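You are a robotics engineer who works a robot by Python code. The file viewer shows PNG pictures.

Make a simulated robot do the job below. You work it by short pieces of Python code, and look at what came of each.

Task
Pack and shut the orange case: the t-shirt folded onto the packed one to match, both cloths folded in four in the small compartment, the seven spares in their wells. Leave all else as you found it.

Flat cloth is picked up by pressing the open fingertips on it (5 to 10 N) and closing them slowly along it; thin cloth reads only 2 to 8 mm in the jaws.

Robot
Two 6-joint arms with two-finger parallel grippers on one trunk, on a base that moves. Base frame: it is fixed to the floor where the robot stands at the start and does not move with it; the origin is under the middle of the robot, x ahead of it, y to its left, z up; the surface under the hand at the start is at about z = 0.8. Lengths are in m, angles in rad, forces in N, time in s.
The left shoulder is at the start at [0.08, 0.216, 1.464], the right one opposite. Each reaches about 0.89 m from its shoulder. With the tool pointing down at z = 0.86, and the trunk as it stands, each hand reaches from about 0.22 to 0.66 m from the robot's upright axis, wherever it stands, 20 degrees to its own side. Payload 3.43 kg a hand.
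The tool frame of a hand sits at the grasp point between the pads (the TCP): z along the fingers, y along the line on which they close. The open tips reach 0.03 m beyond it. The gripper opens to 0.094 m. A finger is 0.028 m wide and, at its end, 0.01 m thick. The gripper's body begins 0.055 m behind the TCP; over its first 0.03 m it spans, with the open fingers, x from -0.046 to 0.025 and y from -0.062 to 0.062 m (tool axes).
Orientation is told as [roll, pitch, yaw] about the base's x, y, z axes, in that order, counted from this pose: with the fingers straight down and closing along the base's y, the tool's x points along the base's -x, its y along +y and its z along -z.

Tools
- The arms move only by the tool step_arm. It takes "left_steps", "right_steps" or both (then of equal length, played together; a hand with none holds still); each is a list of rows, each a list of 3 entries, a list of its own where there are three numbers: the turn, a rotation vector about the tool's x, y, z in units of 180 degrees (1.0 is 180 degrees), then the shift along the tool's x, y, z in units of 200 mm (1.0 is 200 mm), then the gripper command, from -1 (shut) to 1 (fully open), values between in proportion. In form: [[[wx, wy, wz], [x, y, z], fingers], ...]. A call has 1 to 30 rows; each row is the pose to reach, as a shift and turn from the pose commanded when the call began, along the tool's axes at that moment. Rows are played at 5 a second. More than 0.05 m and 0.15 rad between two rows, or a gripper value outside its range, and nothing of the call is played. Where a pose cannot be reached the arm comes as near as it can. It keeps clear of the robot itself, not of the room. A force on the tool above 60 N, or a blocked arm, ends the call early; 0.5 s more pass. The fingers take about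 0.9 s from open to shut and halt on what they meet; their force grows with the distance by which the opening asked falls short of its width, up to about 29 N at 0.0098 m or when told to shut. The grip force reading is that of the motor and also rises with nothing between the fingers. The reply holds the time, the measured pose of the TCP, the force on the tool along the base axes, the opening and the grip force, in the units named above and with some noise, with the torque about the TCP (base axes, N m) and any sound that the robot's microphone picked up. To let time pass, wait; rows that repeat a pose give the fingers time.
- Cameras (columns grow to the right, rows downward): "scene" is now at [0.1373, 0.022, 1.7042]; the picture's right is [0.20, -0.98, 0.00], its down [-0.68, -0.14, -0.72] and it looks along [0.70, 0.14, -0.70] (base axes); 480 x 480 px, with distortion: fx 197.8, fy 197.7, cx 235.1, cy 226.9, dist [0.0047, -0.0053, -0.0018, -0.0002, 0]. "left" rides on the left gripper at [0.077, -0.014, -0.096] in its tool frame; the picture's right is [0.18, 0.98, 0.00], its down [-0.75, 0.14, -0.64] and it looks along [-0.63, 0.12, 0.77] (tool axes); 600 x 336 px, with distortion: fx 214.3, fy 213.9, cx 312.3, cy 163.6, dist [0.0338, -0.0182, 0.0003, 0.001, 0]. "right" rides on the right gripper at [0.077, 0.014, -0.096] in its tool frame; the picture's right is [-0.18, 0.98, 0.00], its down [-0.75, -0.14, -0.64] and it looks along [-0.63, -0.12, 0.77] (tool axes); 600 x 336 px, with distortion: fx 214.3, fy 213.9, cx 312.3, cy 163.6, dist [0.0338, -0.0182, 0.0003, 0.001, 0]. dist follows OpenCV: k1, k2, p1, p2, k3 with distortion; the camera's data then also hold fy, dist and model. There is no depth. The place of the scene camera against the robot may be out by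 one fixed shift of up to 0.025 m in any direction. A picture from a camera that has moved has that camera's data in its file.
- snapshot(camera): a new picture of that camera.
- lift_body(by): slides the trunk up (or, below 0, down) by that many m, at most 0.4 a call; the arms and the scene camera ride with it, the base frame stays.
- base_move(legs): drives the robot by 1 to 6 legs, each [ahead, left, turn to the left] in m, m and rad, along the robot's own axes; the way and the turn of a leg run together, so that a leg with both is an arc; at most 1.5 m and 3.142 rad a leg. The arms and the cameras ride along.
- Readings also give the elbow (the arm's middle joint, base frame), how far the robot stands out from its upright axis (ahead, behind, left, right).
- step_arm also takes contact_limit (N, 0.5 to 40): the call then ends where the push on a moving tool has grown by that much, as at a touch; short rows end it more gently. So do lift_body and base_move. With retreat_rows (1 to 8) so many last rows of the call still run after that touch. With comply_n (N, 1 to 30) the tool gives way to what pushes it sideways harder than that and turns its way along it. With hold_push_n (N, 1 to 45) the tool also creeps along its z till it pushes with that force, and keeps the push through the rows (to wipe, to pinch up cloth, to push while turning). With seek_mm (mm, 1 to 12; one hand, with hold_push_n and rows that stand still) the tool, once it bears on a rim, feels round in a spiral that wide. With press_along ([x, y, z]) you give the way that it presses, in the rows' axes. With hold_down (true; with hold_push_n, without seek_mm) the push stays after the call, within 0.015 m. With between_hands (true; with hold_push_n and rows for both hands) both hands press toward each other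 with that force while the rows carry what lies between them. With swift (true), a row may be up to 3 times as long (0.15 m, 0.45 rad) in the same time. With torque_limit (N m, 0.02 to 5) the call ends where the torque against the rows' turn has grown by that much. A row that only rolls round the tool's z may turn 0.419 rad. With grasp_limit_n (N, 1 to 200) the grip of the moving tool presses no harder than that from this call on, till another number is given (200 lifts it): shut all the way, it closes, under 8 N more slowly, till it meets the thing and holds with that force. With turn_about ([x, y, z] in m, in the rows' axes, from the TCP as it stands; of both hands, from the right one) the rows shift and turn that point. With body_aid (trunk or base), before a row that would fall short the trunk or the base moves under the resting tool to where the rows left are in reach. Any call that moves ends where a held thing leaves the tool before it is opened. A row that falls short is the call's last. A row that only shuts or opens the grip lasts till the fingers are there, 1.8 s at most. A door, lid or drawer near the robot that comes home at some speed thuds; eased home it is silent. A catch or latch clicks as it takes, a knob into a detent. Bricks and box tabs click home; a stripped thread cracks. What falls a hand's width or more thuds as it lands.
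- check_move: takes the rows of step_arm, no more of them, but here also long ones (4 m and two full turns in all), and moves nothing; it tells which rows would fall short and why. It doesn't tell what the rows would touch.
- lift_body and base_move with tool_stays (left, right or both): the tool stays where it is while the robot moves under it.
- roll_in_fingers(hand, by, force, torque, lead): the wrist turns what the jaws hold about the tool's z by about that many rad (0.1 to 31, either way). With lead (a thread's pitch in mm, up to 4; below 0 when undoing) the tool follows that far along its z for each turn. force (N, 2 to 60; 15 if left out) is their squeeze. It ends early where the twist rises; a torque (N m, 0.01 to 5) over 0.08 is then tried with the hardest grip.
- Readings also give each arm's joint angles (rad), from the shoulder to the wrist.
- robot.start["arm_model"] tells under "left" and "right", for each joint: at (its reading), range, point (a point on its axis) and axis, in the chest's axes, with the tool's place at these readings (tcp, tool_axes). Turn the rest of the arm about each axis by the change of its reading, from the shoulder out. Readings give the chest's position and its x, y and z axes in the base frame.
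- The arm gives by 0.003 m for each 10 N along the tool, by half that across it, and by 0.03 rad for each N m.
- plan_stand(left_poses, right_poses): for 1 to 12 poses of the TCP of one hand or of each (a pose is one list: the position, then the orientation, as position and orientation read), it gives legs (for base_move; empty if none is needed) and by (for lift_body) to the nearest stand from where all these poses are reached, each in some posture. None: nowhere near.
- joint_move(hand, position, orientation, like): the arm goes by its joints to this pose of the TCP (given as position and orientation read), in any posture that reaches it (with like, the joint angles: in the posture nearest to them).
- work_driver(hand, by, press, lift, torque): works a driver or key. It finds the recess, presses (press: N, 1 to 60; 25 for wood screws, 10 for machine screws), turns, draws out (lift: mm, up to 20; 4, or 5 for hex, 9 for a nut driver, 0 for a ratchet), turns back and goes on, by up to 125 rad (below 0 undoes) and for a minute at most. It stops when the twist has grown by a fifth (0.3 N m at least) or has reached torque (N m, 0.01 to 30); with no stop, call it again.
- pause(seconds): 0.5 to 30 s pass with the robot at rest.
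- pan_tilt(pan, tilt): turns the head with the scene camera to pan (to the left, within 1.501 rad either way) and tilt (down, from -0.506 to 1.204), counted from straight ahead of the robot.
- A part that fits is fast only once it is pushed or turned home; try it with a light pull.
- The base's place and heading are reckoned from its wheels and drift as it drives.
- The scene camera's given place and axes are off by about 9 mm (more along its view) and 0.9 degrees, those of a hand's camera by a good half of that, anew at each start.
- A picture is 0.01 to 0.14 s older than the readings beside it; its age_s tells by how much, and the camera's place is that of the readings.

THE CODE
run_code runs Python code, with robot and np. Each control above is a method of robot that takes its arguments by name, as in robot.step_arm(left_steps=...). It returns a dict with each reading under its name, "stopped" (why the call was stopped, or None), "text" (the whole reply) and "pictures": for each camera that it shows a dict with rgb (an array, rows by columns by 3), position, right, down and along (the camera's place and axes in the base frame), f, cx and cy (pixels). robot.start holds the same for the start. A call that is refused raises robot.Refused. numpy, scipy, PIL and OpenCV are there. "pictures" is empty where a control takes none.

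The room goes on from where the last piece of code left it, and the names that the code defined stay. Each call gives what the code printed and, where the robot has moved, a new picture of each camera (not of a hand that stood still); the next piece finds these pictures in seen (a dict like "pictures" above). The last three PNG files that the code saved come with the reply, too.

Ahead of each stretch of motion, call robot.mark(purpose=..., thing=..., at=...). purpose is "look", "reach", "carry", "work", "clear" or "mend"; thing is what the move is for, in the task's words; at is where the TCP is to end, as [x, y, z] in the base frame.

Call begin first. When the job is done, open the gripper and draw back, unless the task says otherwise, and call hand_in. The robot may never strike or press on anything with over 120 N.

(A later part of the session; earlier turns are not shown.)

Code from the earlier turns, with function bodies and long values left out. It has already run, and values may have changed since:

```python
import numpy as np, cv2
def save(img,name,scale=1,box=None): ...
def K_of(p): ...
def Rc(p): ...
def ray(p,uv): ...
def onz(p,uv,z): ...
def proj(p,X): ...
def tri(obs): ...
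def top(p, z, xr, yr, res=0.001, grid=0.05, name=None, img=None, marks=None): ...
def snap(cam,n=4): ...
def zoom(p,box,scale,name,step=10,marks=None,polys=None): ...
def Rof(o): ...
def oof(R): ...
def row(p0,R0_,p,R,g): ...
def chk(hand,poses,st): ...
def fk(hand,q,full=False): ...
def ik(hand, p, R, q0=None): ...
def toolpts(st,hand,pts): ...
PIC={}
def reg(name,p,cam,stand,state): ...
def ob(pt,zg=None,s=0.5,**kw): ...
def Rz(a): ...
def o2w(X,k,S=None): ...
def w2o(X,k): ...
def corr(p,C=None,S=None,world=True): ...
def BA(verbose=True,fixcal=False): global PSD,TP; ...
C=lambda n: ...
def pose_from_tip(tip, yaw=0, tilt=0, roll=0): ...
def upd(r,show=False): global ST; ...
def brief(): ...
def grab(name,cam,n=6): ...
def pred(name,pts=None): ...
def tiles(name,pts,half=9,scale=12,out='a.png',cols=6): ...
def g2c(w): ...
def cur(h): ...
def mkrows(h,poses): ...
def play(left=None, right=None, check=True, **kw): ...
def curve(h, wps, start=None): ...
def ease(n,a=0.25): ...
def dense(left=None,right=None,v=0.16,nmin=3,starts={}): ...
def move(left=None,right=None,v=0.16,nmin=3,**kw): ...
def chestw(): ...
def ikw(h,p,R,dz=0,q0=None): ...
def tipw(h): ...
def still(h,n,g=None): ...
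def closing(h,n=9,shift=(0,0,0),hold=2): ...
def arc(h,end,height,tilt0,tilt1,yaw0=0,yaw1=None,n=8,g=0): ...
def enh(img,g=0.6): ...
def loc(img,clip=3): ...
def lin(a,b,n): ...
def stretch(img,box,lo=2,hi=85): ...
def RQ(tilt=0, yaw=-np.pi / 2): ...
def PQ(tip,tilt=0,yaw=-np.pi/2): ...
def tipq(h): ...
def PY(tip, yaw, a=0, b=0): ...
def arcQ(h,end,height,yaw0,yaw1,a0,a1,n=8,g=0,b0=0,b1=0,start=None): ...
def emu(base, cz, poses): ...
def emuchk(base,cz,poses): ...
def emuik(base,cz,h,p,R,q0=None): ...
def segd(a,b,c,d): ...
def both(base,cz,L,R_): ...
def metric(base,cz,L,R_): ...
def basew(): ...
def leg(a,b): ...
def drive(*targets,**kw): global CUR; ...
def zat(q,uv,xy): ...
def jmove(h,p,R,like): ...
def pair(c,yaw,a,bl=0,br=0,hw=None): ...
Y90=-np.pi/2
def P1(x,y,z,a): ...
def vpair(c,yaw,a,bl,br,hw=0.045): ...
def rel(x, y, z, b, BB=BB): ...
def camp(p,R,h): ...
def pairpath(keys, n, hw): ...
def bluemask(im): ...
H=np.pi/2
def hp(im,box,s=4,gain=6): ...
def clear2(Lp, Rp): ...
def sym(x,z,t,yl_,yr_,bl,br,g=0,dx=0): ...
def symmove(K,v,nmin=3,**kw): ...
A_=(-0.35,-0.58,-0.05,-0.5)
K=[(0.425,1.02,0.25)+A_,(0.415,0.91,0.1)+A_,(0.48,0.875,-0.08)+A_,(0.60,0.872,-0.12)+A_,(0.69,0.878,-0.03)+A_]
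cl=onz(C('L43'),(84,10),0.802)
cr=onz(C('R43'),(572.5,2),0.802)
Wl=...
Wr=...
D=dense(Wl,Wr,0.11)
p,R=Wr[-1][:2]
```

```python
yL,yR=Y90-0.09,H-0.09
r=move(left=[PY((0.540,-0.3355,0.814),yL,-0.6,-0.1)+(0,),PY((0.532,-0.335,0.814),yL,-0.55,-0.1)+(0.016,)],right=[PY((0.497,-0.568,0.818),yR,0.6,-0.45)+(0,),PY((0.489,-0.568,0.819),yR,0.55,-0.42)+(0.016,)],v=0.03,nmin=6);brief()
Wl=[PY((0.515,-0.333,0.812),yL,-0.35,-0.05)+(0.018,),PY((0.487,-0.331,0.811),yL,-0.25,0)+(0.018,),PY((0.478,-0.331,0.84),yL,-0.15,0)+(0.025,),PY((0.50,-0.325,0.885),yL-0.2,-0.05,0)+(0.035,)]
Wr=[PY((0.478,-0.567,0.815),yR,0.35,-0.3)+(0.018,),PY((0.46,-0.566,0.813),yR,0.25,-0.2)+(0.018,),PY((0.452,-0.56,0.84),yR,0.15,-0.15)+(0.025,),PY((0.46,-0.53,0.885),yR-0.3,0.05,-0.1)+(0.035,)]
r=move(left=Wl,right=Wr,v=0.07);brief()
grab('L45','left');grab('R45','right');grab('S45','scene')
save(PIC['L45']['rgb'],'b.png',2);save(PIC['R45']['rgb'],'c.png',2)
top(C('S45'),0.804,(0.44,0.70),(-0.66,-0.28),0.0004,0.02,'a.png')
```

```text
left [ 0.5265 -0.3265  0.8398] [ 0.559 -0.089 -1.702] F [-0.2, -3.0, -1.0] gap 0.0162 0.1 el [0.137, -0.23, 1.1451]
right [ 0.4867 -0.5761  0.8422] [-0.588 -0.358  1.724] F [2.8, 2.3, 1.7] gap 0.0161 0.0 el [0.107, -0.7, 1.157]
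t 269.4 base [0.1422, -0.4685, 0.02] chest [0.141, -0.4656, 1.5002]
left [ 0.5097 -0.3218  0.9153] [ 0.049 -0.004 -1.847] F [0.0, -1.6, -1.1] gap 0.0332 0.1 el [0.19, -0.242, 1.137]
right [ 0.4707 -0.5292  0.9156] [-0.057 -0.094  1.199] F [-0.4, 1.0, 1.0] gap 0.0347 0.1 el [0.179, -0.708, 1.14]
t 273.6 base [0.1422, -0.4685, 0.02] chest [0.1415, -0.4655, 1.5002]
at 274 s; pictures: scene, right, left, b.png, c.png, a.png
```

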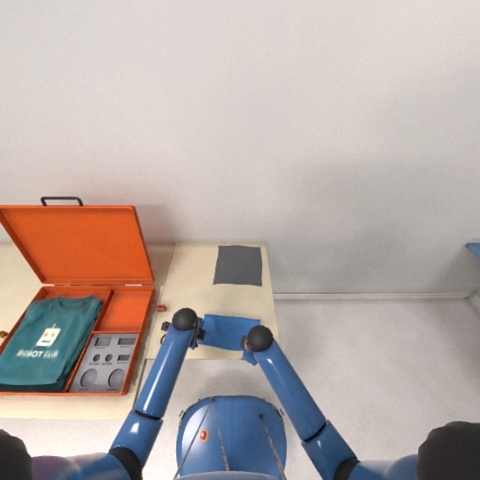

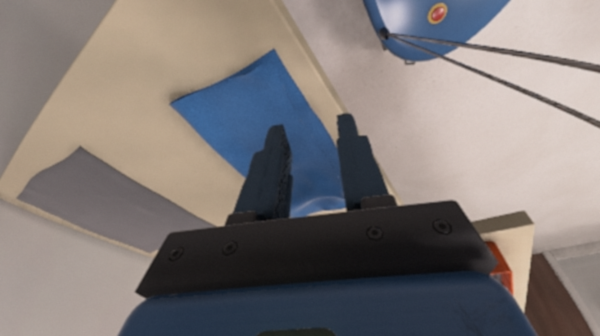

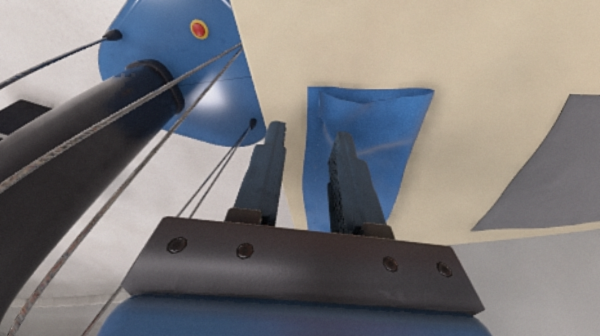

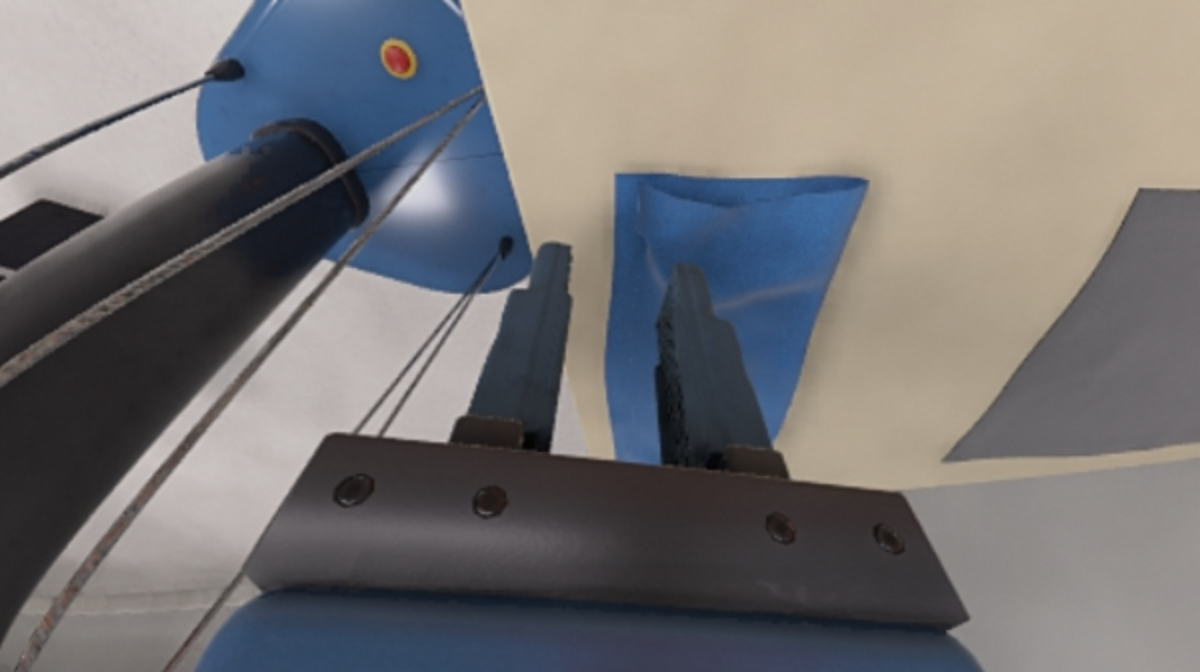

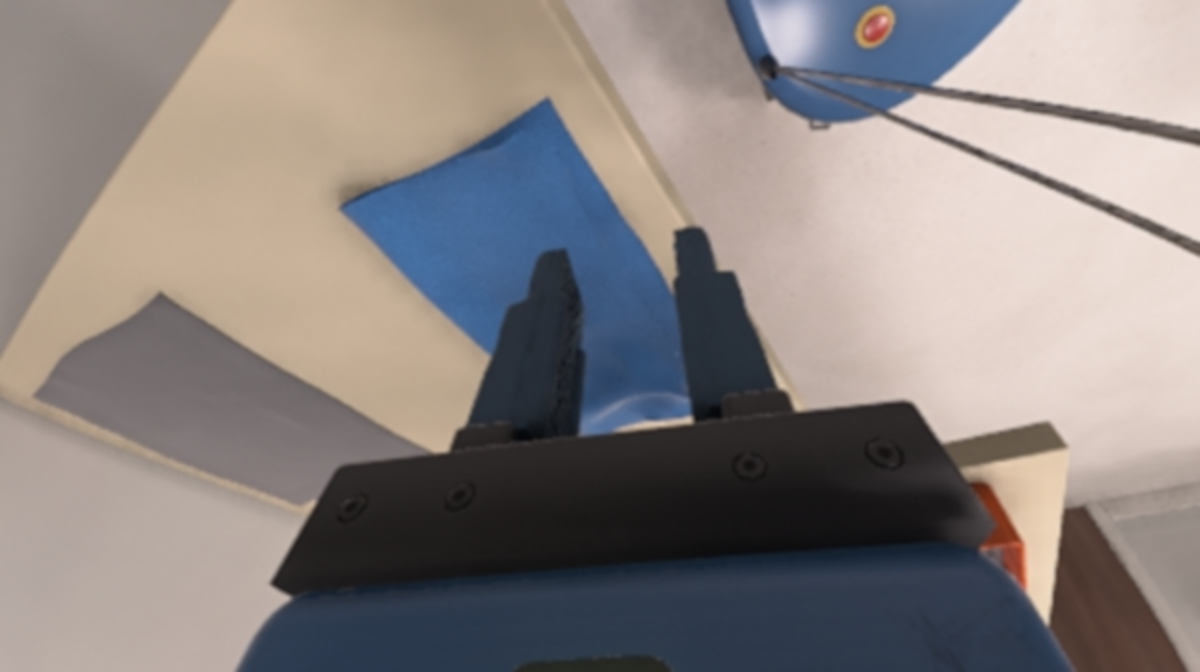

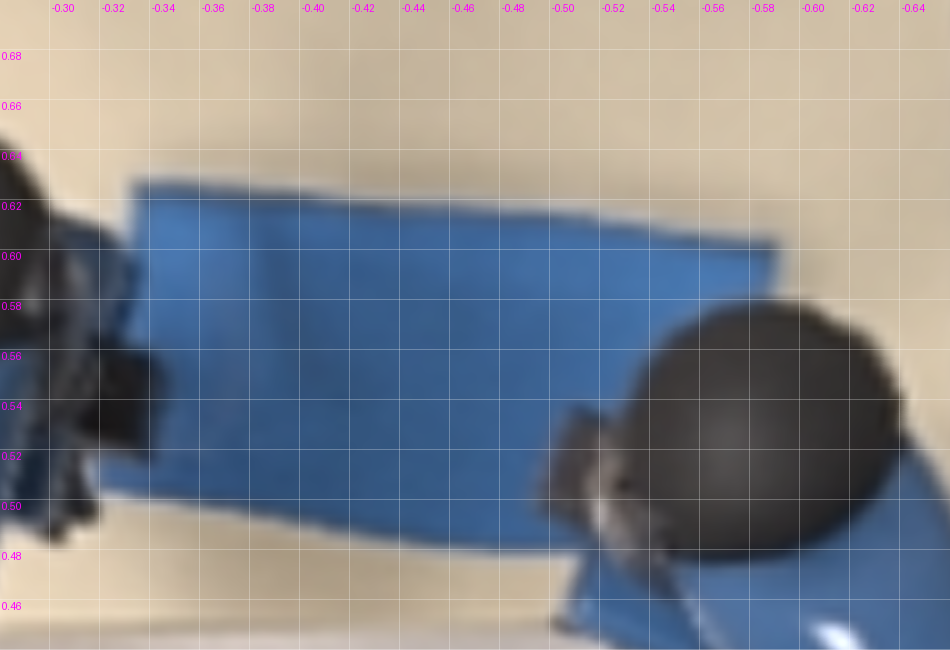

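```python
p=snap('left',12);q=snap('right',12)
top(C('L45'),0.803,(0.46,0.66),(-0.46,-0.28),0.00025,0.01,'a.png',img=stretch(p['rgb'],(310,90,400,130)))
top(C('R45'),0.803,(0.45,0.63),(-0.62,-0.44),0.00025,0.01,'b.png',img=stretch(q['rgb'],(220,80,290,125)))
zoom(stretch(p['rgb'],(310,90,400,130)),(295,75,445,175),7,'c.png',10)
```

```text
at 274 s; pictures: a.png, b.png, c.png
```

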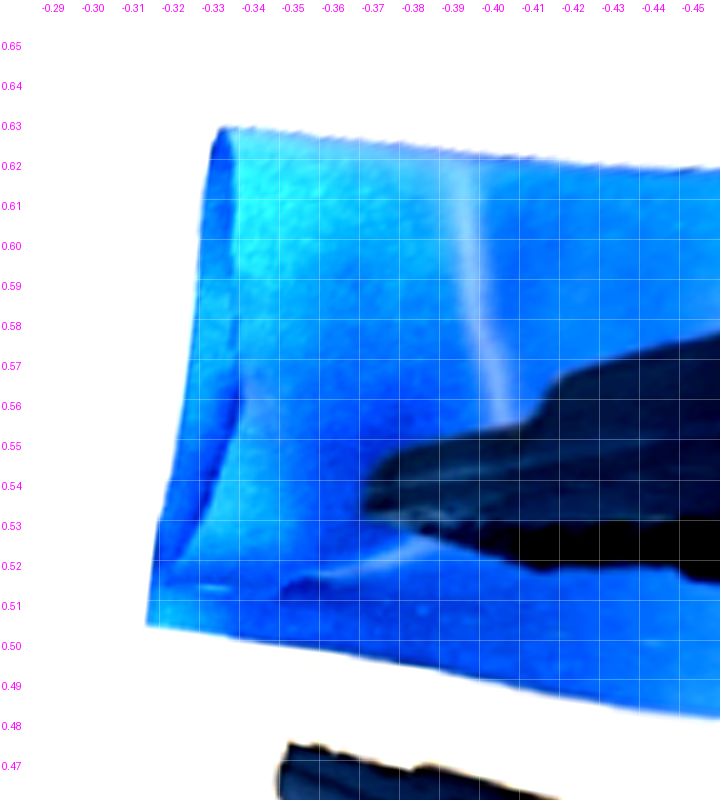

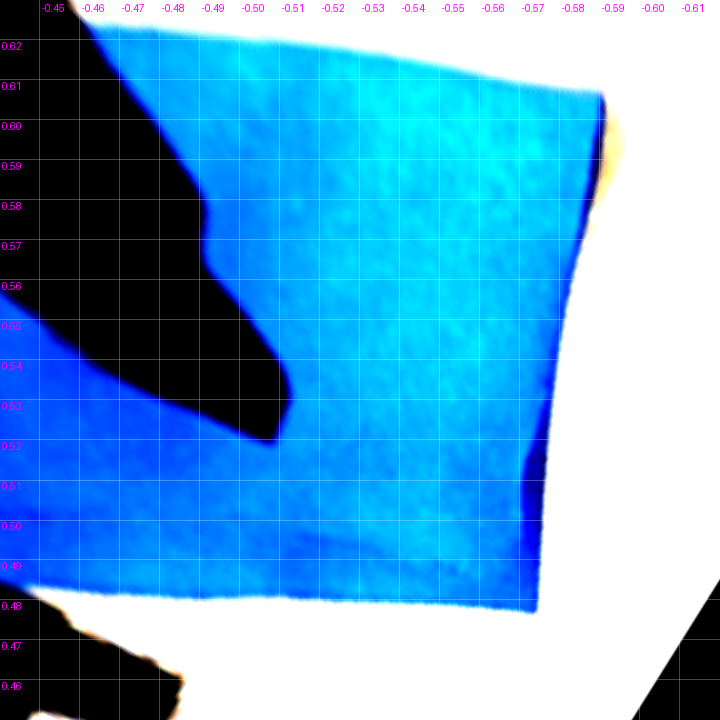

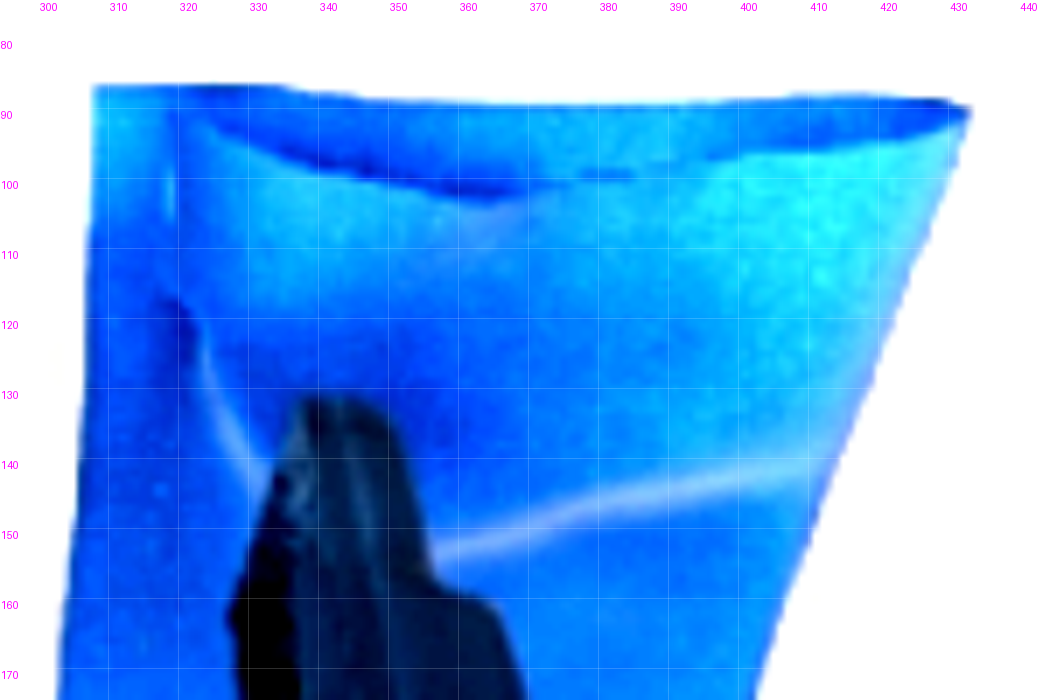

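```python
yw=-0.12;g=0.039
Lf=lambda z,dx=0,dy=0:PY((0.589+dx,-0.5776+dy,z),yw-np.pi,0.06,-0.16)+(g,)
Rf=lambda z,dx=0,dy=0:PY((0.5025+dx,-0.5656+dy,z),yw,-0.06,-0.24)+(g,)
print(clear2(Lf(0.81),Rf(0.81)),both(basew(),1.5,Lf(0.805)[:2],Rf(0.805)[:2]))
Wl=[PY((0.575,-0.42,0.89),-2.5,0,-0.08)+(g,),PY((0.60,-0.54,0.87),-3.15,0.04,-0.15)+(g,),Lf(0.84,0.001),Lf(0.809)]
Wr=[PY((0.465,-0.55,0.885),0.55,0,-0.18)+(g,),PY((0.487,-0.562,0.865),-0.02,-0.05,-0.24)+(g,),Rf(0.84,-0.001),Rf(0.81)]
D=dense(Wl,Wr,0.15);print(len(D['left']),[round(float(clear2(a,c)),3) for a,c in zip(D['left'],D['right'])])
robot.mark(purpose='reach',thing='blue cloth, short end of the strip',at=[0.546,-0.57,0.835])
r=play(**D);brief();print(tipq('left'),tipq('right'))
grab('L46','left');grab('R46','right')
save(PIC['L46']['rgb'],'b.png',2);save(PIC['R46']['rgb'],'c.png',2)
```

```text
0.03127881486037948 eL 0.139 eR 0.000 sep 0.099 qL [-0.5   0.78  0.03  0.4  -0.88  3.  ] qR [-0.43 -0.22  1.57 -0.09 -1.12  0.6 ] elz 1.27 1.14
18 [0.117, 0.115, 0.112, 0.109, 0.105, 0.102, 0.097, 0.092, 0.086, 0.08, 0.075, 0.068, 0.062, 0.056, 0.037, 0.032, 0.031, 0.031]
NOT PLAYED: left hand would fall short: row 15, 16, 17, 18 (row 15: the arm is stretched; short by 0.003 m and 0.0 rad; the last pose is in reach with the trunk moved by -0.15 m; with body_aid the robot looks for a place from which the rows are in reach)
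left [ 0.5097 -0.3218  0.9153] [ 0.049 -0.004 -1.847] F [0.0, -1.6, -1.1] gap 0.0332 0.1 el [0.19, -0.242, 1.137]
right [ 0.4707 -0.5292  0.9156] [-0.057 -0.094  1.199] F [-0.4, 1.0, 1.0] gap 0.0347 0.1 el [0.179, -0.708, 1.14]
t 273.6 base [0.1422, -0.4685, 0.02] chest [0.1415, -0.4655, 1.5002]
[ 0.5009 -0.3254  0.8848] [ 0.4608 -0.5298  0.8853]
at 274 s; pictures: scene, b.png, c.png
```

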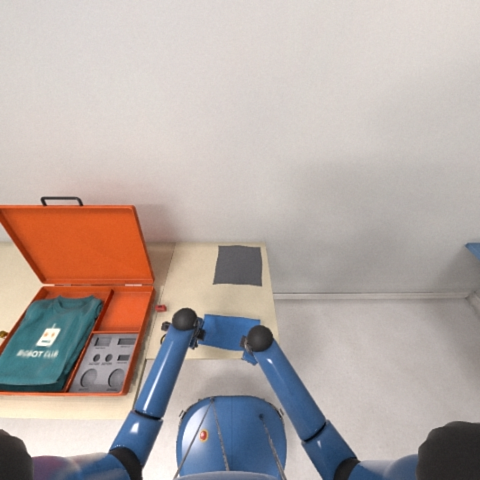

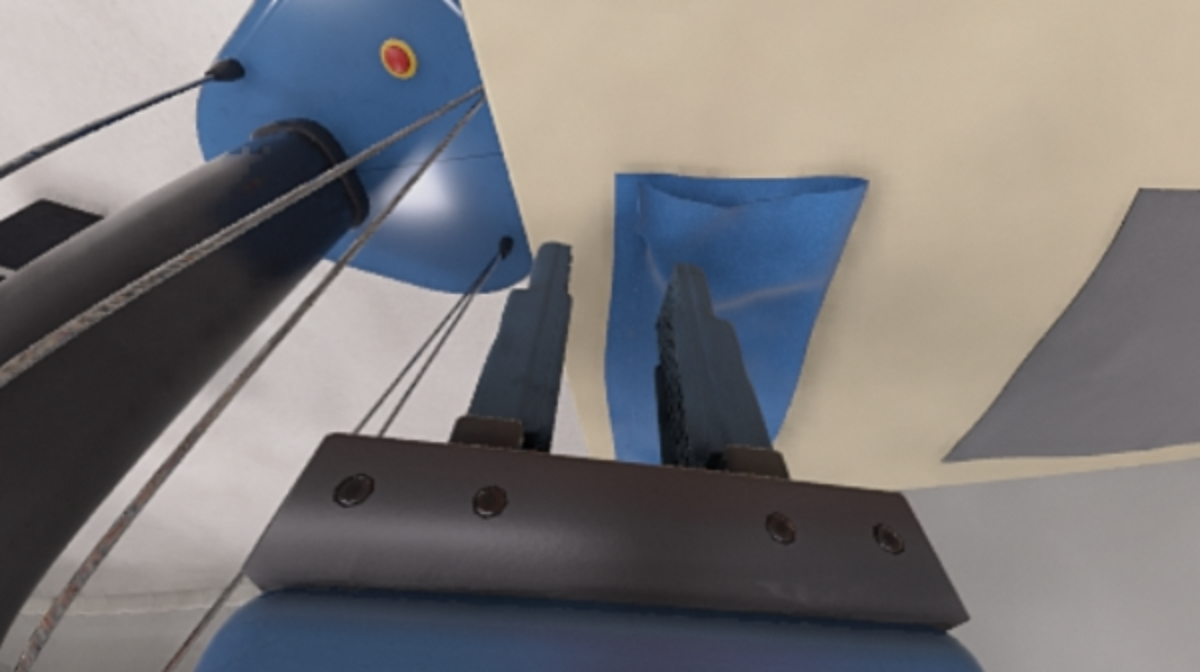

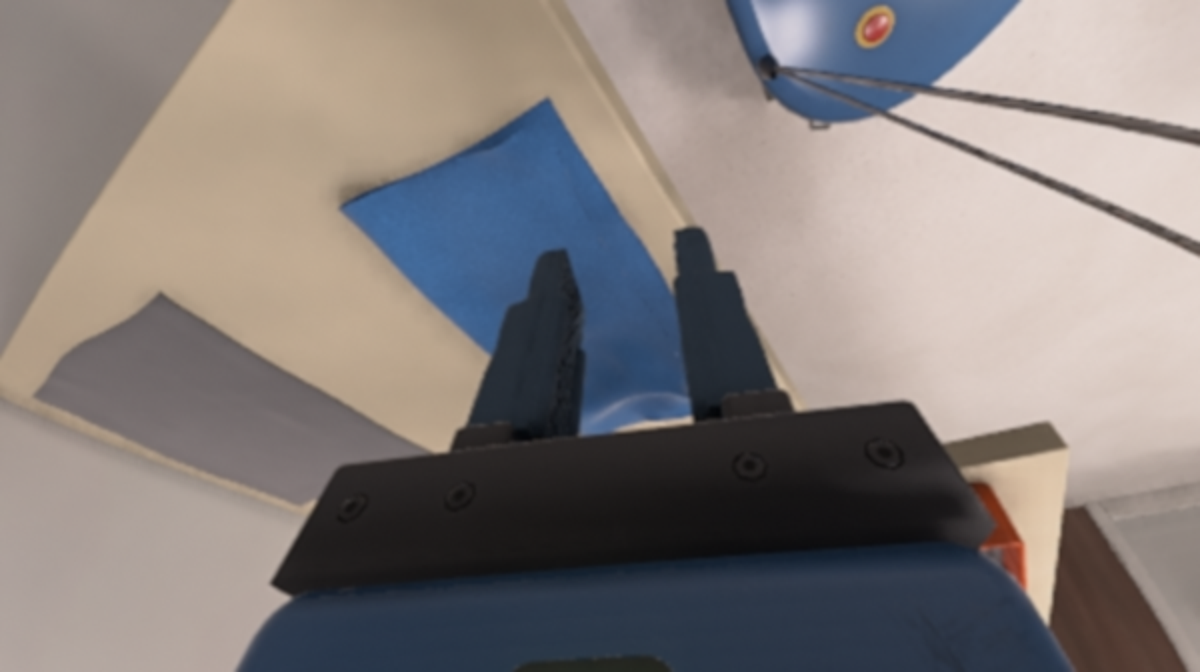

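```python
Rf=lambda z,dx=0,dy=0:PY((0.589+dx,-0.5776+dy,z),yw+np.pi,0.06,-0.16)+(g,)
Lf=lambda z,dx=0,dy=0:PY((0.5025+dx,-0.5656+dy,z),yw,-0.06,-0.24)+(g,)
print(clear2(Lf(0.81),Rf(0.81)),both(basew(),1.5,Lf(0.805)[:2],Rf(0.805)[:2]))
Wl=[PY((0.475,-0.38,0.89),-1.1,0,-0.1)+(g,),PY((0.475,-0.50,0.87),-0.25,-0.04,-0.22)+(g,),Lf(0.84,-0.003,0.002),Lf(0.81)]
Wr=[PY((0.55,-0.575,0.885),2.0,0,-0.13)+(g,),PY((0.60,-0.585,0.868),2.88,0.05,-0.16)+(g,),Rf(0.84,0.001),Rf(0.809)]
D=dense(Wl,Wr,0.15);print(len(D['left']),[round(float(clear2(a,c)),3) for a,c in zip(D['left'],D['right'])])
r=play(**D);brief();print(tipq('left'),tipq('right'))
grab('L46','left');grab('R46','right')
save(PIC['L46']['rgb'],'b.png',2);save(PIC['R46']['rgb'],'c.png',2)
```

```text
0.031278814860379464 eL 0.000 eR 0.000 sep 0.091 qL [-0.94  0.18  1.13 -0.23 -1.2   0.88] qR [-0.2   0.25  1.05  0.11 -1.43 -2.84] elz 1.15 1.16
22 [0.118, 0.119, 0.121, 0.123, 0.126, 0.127, 0.128, 0.128, 0.127, 0.124, 0.118, 0.112, 0.106, 0.1, 0.093, 0.086, 0.076, 0.058, 0.037, 0.033, 0.032, 0.031]
STOPPED stopped in row 20 (left hand): the arm was blocked (arm near the other arm); the commanded pose is now the measured one
left [ 0.492  -0.535   0.8866] [ 0.059 -0.227 -0.181] F [0.3, -0.4, 0.0] gap 0.0392 0.0 el [0.251, -0.292, 1.14]
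right [ 0.614  -0.581   0.8933] [-0.058 -0.164  2.923] F [1.1, 4.3, 3.5] gap 0.0377 0.1 el [0.336, -0.659, 1.154]
t 277.9 base [0.1422, -0.4684, 0.02] chest [0.1399, -0.4639, 1.5002]
[ 0.4864 -0.5374  0.8569] [ 0.5964 -0.5824  0.8633]
at 278 s; pictures: scene, right, left, b.png, c.png
```

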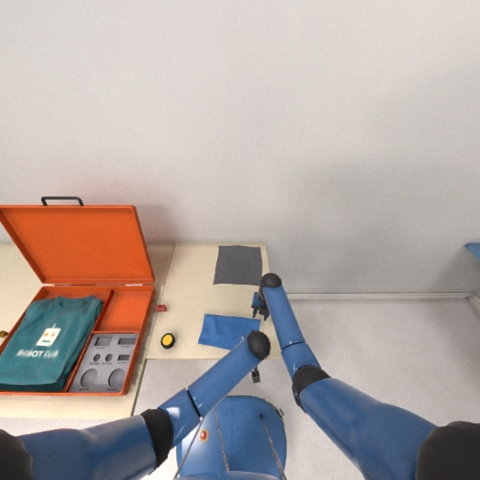

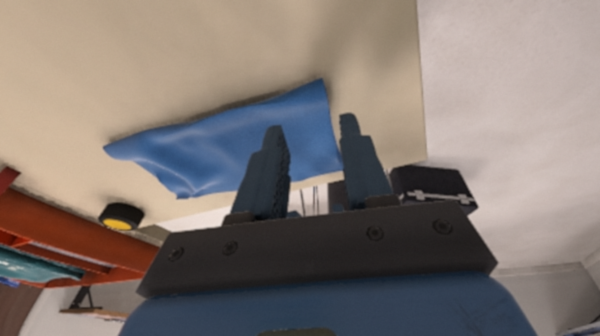

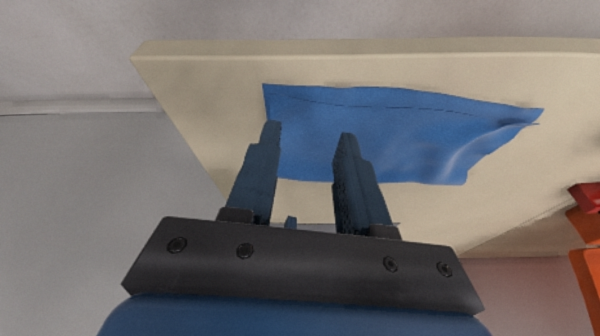

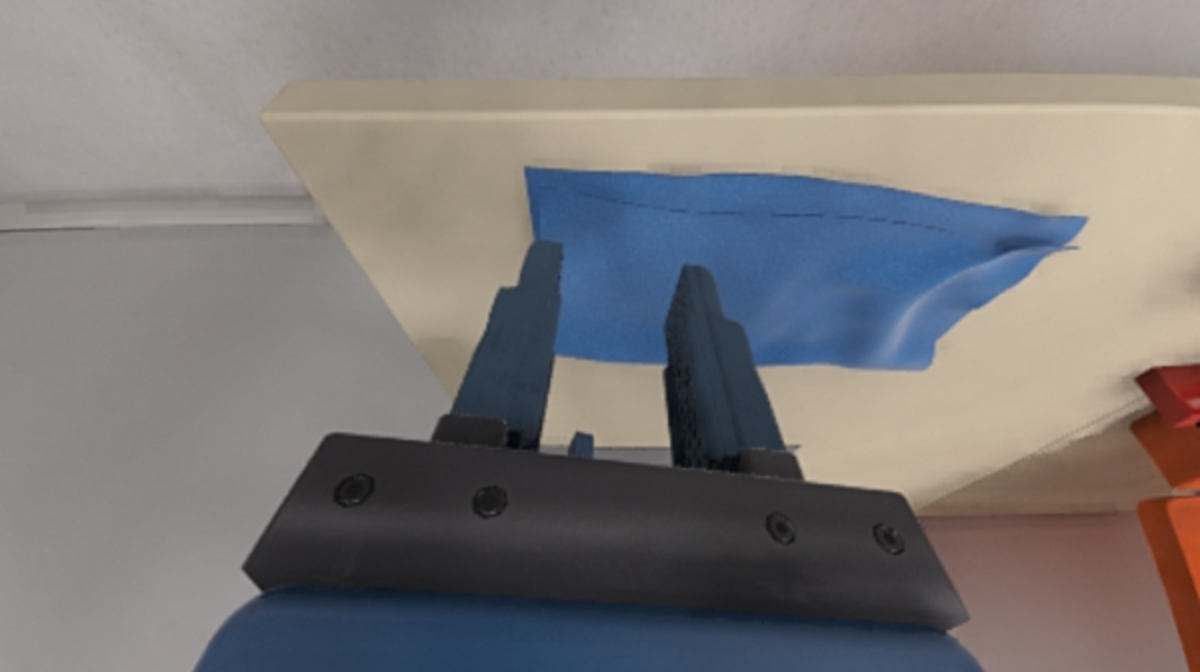

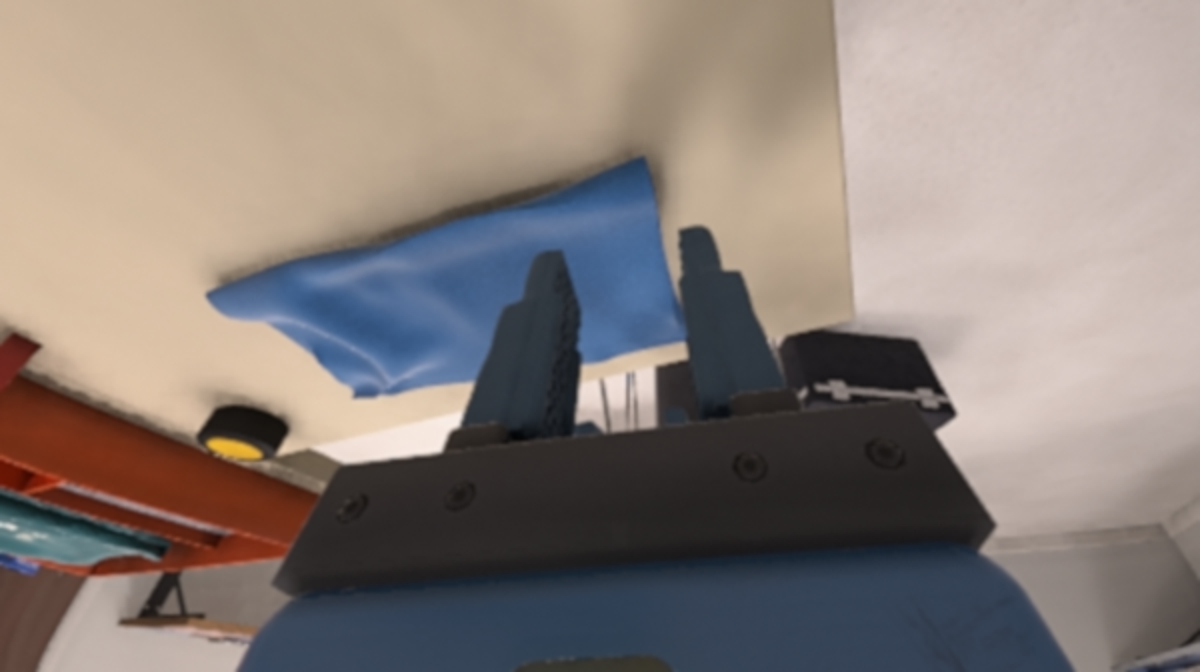

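```python
def armsep(base,cz,L,R_):
    ql,el,pl=emuik(base,cz,'left',*L[:2]);qr,er,pr=emuik(base,cz,'right',*R_[:2])
    bl_=L[0]-0.1*L[1][:,2];br_=R_[0]-0.1*R_[1][:,2]
    sl=[(pl[1],pl[3]),(pl[3],pl[5]),(pl[5],bl_)];sr=[(pr[1],pr[3]),(pr[3],pr[5]),(pr[5],br_)]
    d=[segd(*a,*b) for i,a in enumerate(sl) for j,b in enumerate(sr) if not(i==2 and j==2)]
    return 'e %.3f fore %.3f hand %.3f q4 %.2f %.2f q6 %.2f %.2f q1 %.2f %.2f q7 %.2f %.2f'%(max(el,er),min(d),segd(*sl[2],*sr[2]),ql[3],qr[3],ql[5],qr[5],ql[0],qr[0],ql[6],qr[6])
print('now',armsep(basew(),1.5,cur('left'),cur('right')))
print('V earlier',armsep((0.209,-0.4377,0),1.41,*vpair((0.675,-0.502,0.806),0.03,0,0.22,-0.52,0.035)))
for base in[(0.13,-0.467,0),(0.13,-0.55,0),(0.13,-0.6,0),(0.15,-0.6,0),(0.15,-0.65,0),(0.13,-0.467,-0.25),(0.13,-0.467,-0.35),(0.15,-0.467,-0.4)]:
    print(base,armsep(base,1.5,Lf(0.805),Rf(0.805)))
```

```text
now e 0.000 fore 0.108 hand 0.169 q4 1.48 1.29 q6 -1.39 -1.63 q1 -0.92 -0.18 q7 0.75 -2.72
V earlier e 0.000 fore 0.156 hand 0.164 q4 0.71 1.78 q6 -1.54 -1.13 q1 -0.53 -0.56 q7 0.55 0.59
(0.13, -0.467, 0) e 0.000 fore 0.091 hand 0.139 q4 1.14 1.04 q6 -1.20 -1.43 q1 -0.94 -0.21 q7 0.88 -2.84
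(0.13, -0.55, 0) e 0.000 fore 0.114 hand 0.139 q4 1.37 0.90 q6 -1.21 -1.36 q1 -0.79 -0.39 q7 0.72 -2.67
(0.13, -0.6, 0) e 0.000 fore 0.128 hand 0.139 q4 1.47 0.76 q6 -1.19 -1.30 q1 -0.67 -0.49 q7 0.60 -2.59
(0.15, -0.6, 0) e 0.000 fore 0.126 hand 0.139 q4 1.51 0.88 q6 -1.20 -1.34 q1 -0.72 -0.51 q7 0.65 -2.56
(0.15, -0.65, 0) e 0.000 fore 0.140 hand 0.139 q4 1.58 0.68 q6 -1.16 -1.25 q1 -0.57 -0.60 q7 0.50 -2.48
(0.13, -0.467, -0.25) e 0.074 fore 0.159 hand 0.139 q4 1.33 0.03 q6 -1.25 -0.95 q1 -0.76 -0.34 q7 0.95 3.00
(0.13, -0.467, -0.35) e 0.073 fore 0.154 hand 0.139 q4 1.39 0.03 q6 -1.26 -0.95 q1 -0.69 -0.44 q7 0.97 3.00
(0.15, -0.467, -0.4) e 0.073 fore 0.156 hand 0.139 q4 1.45 0.03 q6 -1.28 -0.95 q1 -0.70 -0.49 q7 1.04 3.00
at 278 s; pictures: none, as the robot has not moved
```

```python
drive((0.15,-0.62,0),tool_stays='both');brief()
grab('L47','left');grab('R47','right');grab('S47','scene')
top(C('L47'),0.803,(0.44,0.66),(-0.68,-0.46),0.0003,0.01,'a.png')
top(C('R47'),0.803,(0.44,0.66),(-0.68,-0.46),0.0003,0.01,'b.png')
print(tipq('left'),tipq('right'))
```

```text
base now [ 0.1484 -0.6183  0.0015] stand 9
left [ 0.4921 -0.5355  0.8866] [ 0.058 -0.225 -0.183] F [0.7, -0.1, -0.1] gap 0.0392 0.1 el [0.184, -0.364, 1.142]
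right [ 0.6148 -0.582   0.8931] [-0.056 -0.164  2.922] F [2.1, 3.7, 2.9] gap 0.0377 0.0 el [0.376, -0.757, 1.169]
t 281.7 base [0.162, -0.6192, 0.013] chest [0.1624, -0.6175, 1.5002]
[ 0.4864 -0.5379  0.8569] [ 0.5971 -0.5835  0.8631]
at 282 s; pictures: scene, a.png, b.png
```

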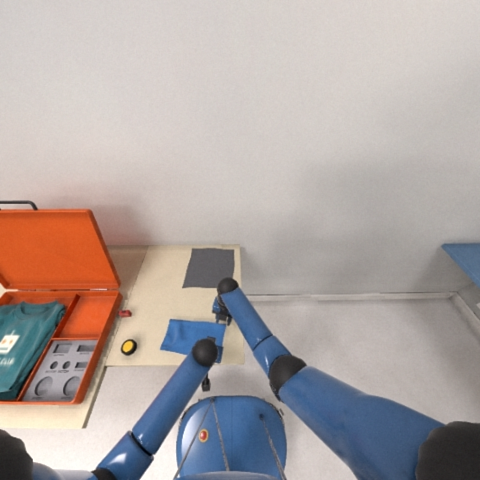

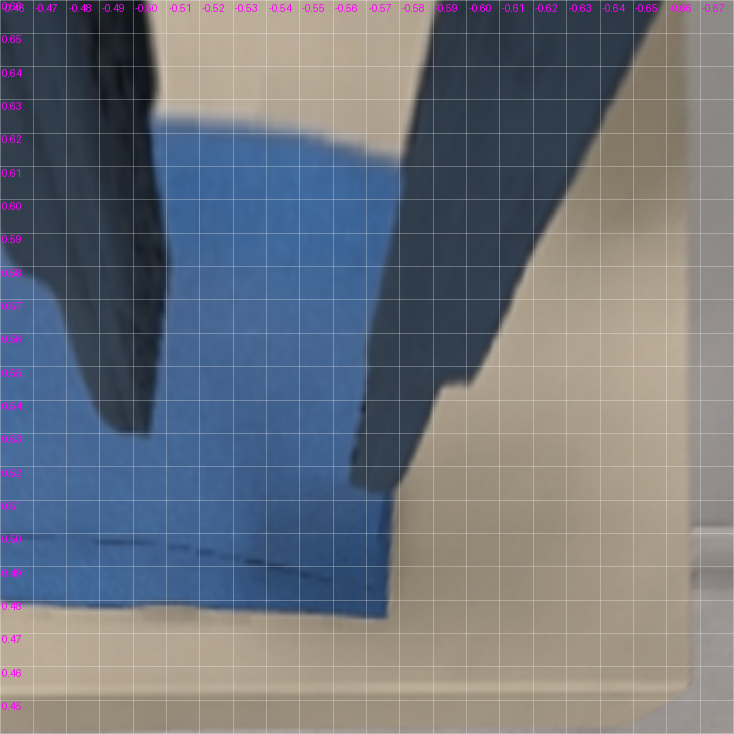

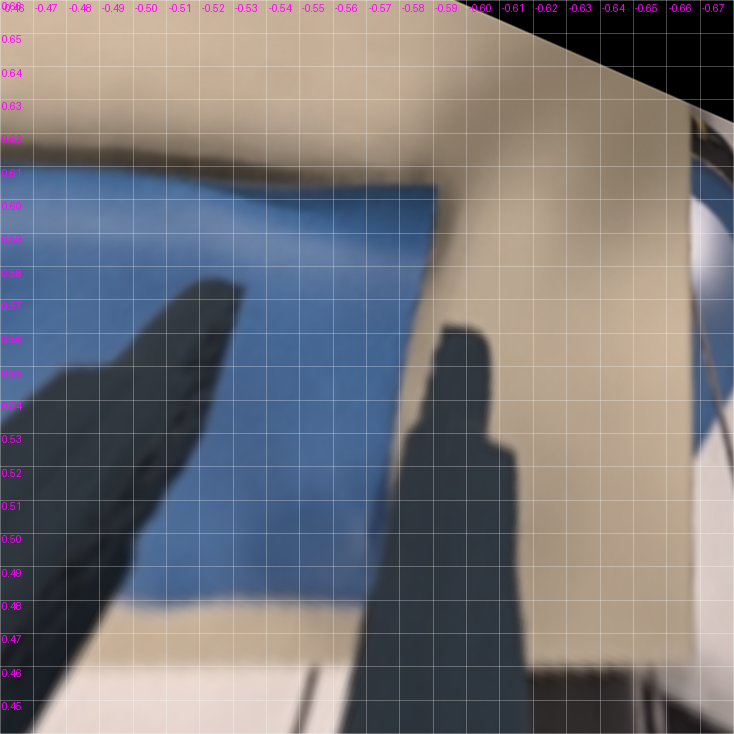

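```python
D=dense([Lf(0.835,-0.002,-0.001),Lf(0.81,0.001,-0.002)],[Rf(0.835,0.002,-0.0015),Rf(0.809,0,-0.0015)],0.09)
r=play(**D);brief();print(tipq('left'),tipq('right'))
if r and not r['stopped']:
    r=play(left=still('left',5),right=still('right',5),check=False,hold_push_n=6.5);brief();print(tipq('left'),tipq('right'))
    sh=0.0175*np.array([0.12,0.993,0])
    r=play(left=closing('left',8,sh,4),right=closing('right',8,sh,4),check=False,hold_push_n=6.5);brief();print(tipq('left'),tipq('right'))
grab('L48','left');grab('R48','right')
save(PIC['L48']['rgb'],'b.png',4,(200,50,500,220));save(PIC['R48']['rgb'],'c.png',4,(130,50,430,220))
```

```text
left [ 0.5097 -0.5653  0.8392] [ 0.063 -0.237 -0.129] F [1.8, 0.1, -0.5] gap 0.0392 0.0 el [0.22, -0.386, 1.137]
right [ 0.6071 -0.577   0.8386] [-0.066 -0.162  3.042] F [2.4, 5.0, 4.5] gap 0.0377 0.2 el [0.392, -0.744, 1.179]
t 283.0 base [0.162, -0.6191, 0.013] chest [0.163, -0.6176, 1.5002]
[ 0.504  -0.5675  0.8096] [ 0.5893 -0.5786  0.8086]
left [ 0.5106 -0.5652  0.8338] [ 0.059 -0.237 -0.129] F [-0.6, 1.2, 6.0] gap 0.0391 0.2 el [0.222, -0.388, 1.137]
right [ 0.6054 -0.577   0.8365] [-0.066 -0.16   3.04 ] F [1.9, 4.3, 3.7] gap 0.0377 0.0 el [0.392, -0.743, 1.179]
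t 284.2 base [0.1619, -0.6191, 0.013] chest [0.1614, -0.6175, 1.5003]
[ 0.5049 -0.5675  0.8042] [ 0.5877 -0.5786  0.8065]
left [ 0.5141 -0.5494  0.8339] [ 0.059 -0.241 -0.124] F [0.2, -1.9, 7.3] gap 0.0074 22.6 el [0.215, -0.384, 1.137]
right [ 0.6079 -0.5593  0.8336] [-0.061 -0.157  3.04 ] F [1.3, 3.0, 5.2] gap 0.0041 29.1 el [0.405, -0.728, 1.19]
t 286.9 base [0.162, -0.6191, 0.013] chest [0.1618, -0.6184, 1.5003]
[ 0.5087 -0.5517  0.8043] [ 0.5904 -0.5611  0.8035]
at 287 s; pictures: scene, right, left, b.png, c.png
```

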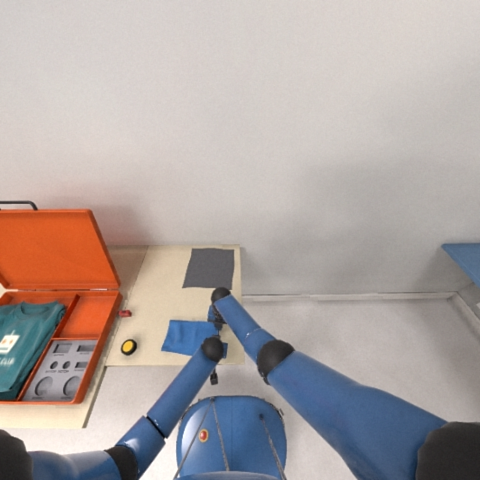

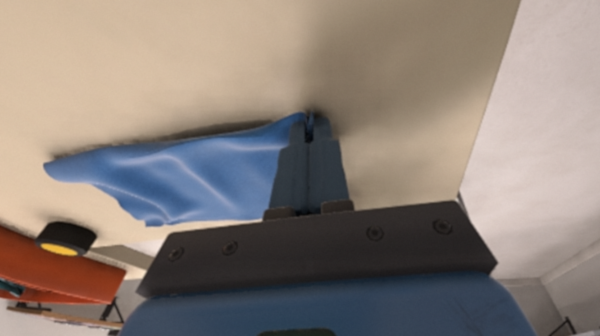

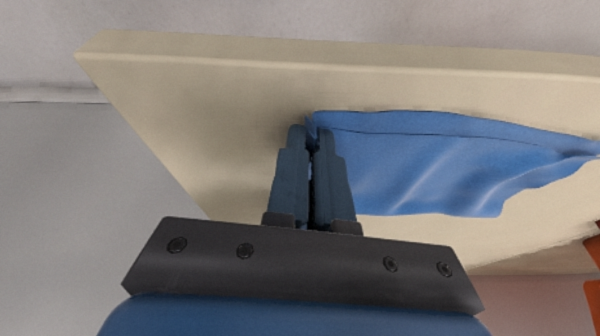

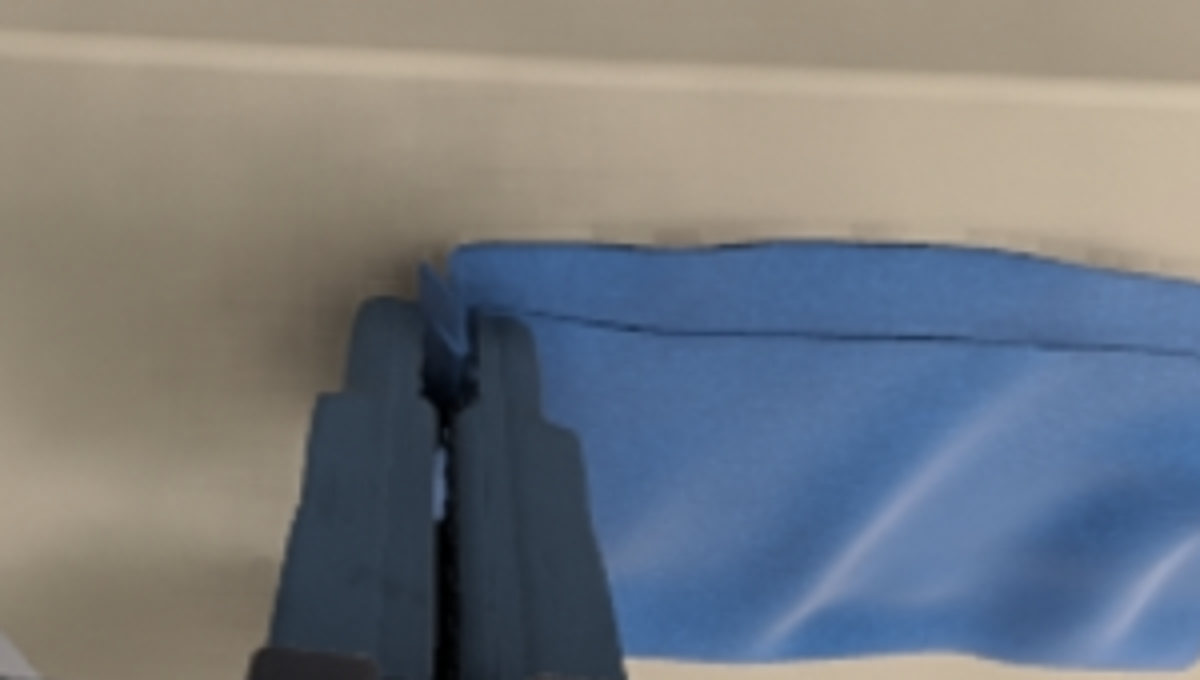

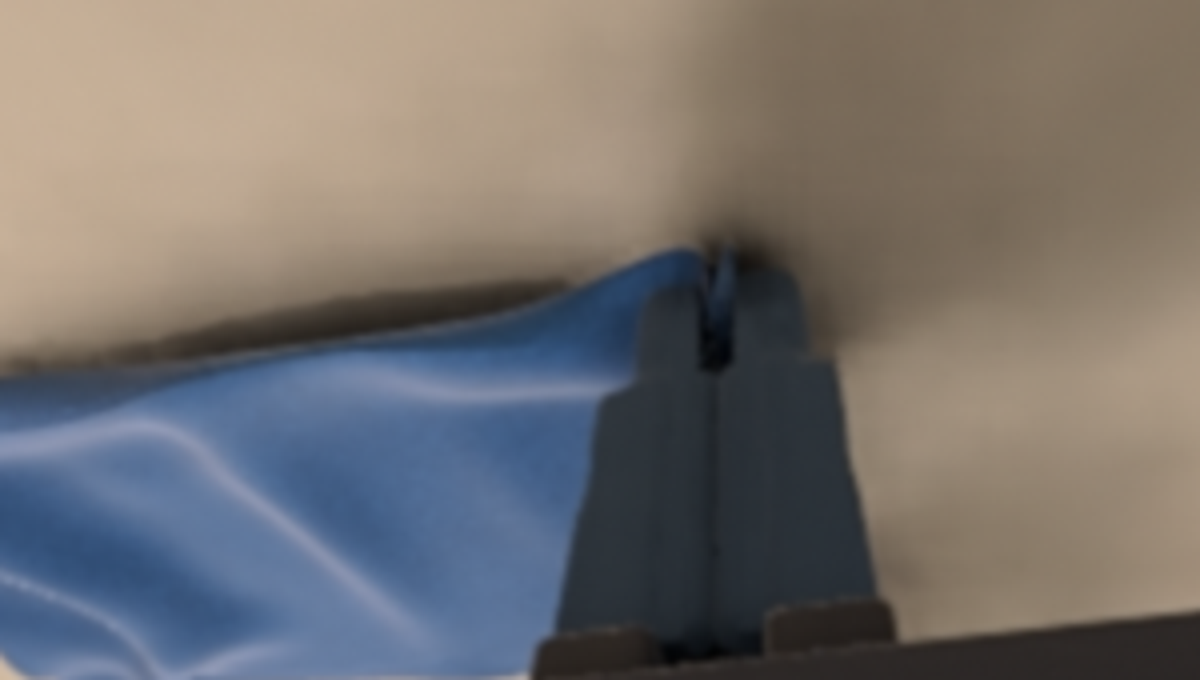

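```python
def bb(k,hw):
    x,y,z,ph,t,bl,br,g=k;u=np.array([np.cos(ph),np.sin(ph),0])*hw;c=np.array([x,y,z])
    return PY(c+u,ph-np.pi,-t,bl)+(g,),PY(c-u,ph,t,br)+(g,)
def bbpath(keys,n,hw):
    from scipy.interpolate import PchipInterpolator
    K=np.array(keys,float)
    d=np.r_[0,np.cumsum(np.linalg.norm(np.diff(K[:,:3],axis=0),axis=1)+0.12*np.linalg.norm(np.diff(K[:,3:7],axis=0),axis=1)+1e-4)]
    f=PchipInterpolator(d/d[-1],K);W=[bb(f(t),hw) for t in ease(n)]
    return dict(left=[w[0] for w in W],right=[w[1] for w in W])
hw=0.0412;ph0=np.pi-0.115
robot.mark(purpose='carry',thing='blue cloth, folded in half',at=[0.643,0.026,0.93])
keys=[(0.5495,-0.5564,0.806,ph0,0.06,-0.24,-0.16,0),(0.551,-0.545,0.86,ph0,0.04,-0.24,-0.16,0),(0.552,-0.52,0.94,ph0-0.1,0.05,-0.24,-0.16,0)]
K2=[keys[-1],(0.55,-0.52,1.02,2.55,0.18,-0.24,-0.16,0),(0.555,-0.56,1.085,2.0,0.32,-0.22,-0.18,0),(0.56,-0.615,1.125,H,0.4,-0.2,-0.2,0)]
for k in keys[1:]+K2[1:]: print(armsep(basew(),1.5,*bb(k,hw)))
r=play(**bbpath(keys,9,hw));brief()
grab('L49','left');grab('R49','right')
save(PIC['L49']['rgb'],'b.png',3,(200,0,600,220));save(PIC['R49']['rgb'],'c.png',3,(60,0,460,220))
```

```text
e 0.000 fore 0.122 hand 0.134 q4 1.77 1.00 q6 -1.33 -1.50 q1 -0.56 -0.59 q7 0.46 -2.45
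e 0.000 fore 0.130 hand 0.134 q4 2.06 1.28 q6 -1.55 -1.74 q1 -0.45 -0.62 q7 0.21 -2.29
e 0.000 fore 0.158 hand 0.134 q4 2.29 1.72 q6 -1.75 -1.86 q1 -0.42 -0.57 q7 -0.24 -1.91
e 0.000 fore 0.172 hand 0.134 q4 2.41 2.15 q6 -1.86 -1.89 q1 -0.44 -0.51 q7 -0.79 -1.44
e 0.000 fore 0.173 hand 0.134 q4 2.40 2.40 q6 -1.92 -1.92 q1 -0.48 -0.49 q7 -1.14 -1.12
left [ 0.5154 -0.5063  0.9673] [ 0.058 -0.241 -0.213] F [1.3, -0.5, 0.8] gap 0.0074 23.1 el [0.177, -0.371, 1.143]
right [ 0.6099 -0.5274  0.9689] [-0.049 -0.162  2.951] F [1.3, 4.2, 2.4] gap 0.0039 28.8 el [0.382, -0.732, 1.178]
t 289.2 base [0.162, -0.6191, 0.013] chest [0.163, -0.6178, 1.5002]
at 289 s; pictures: scene, right, left, b.png, c.png
```

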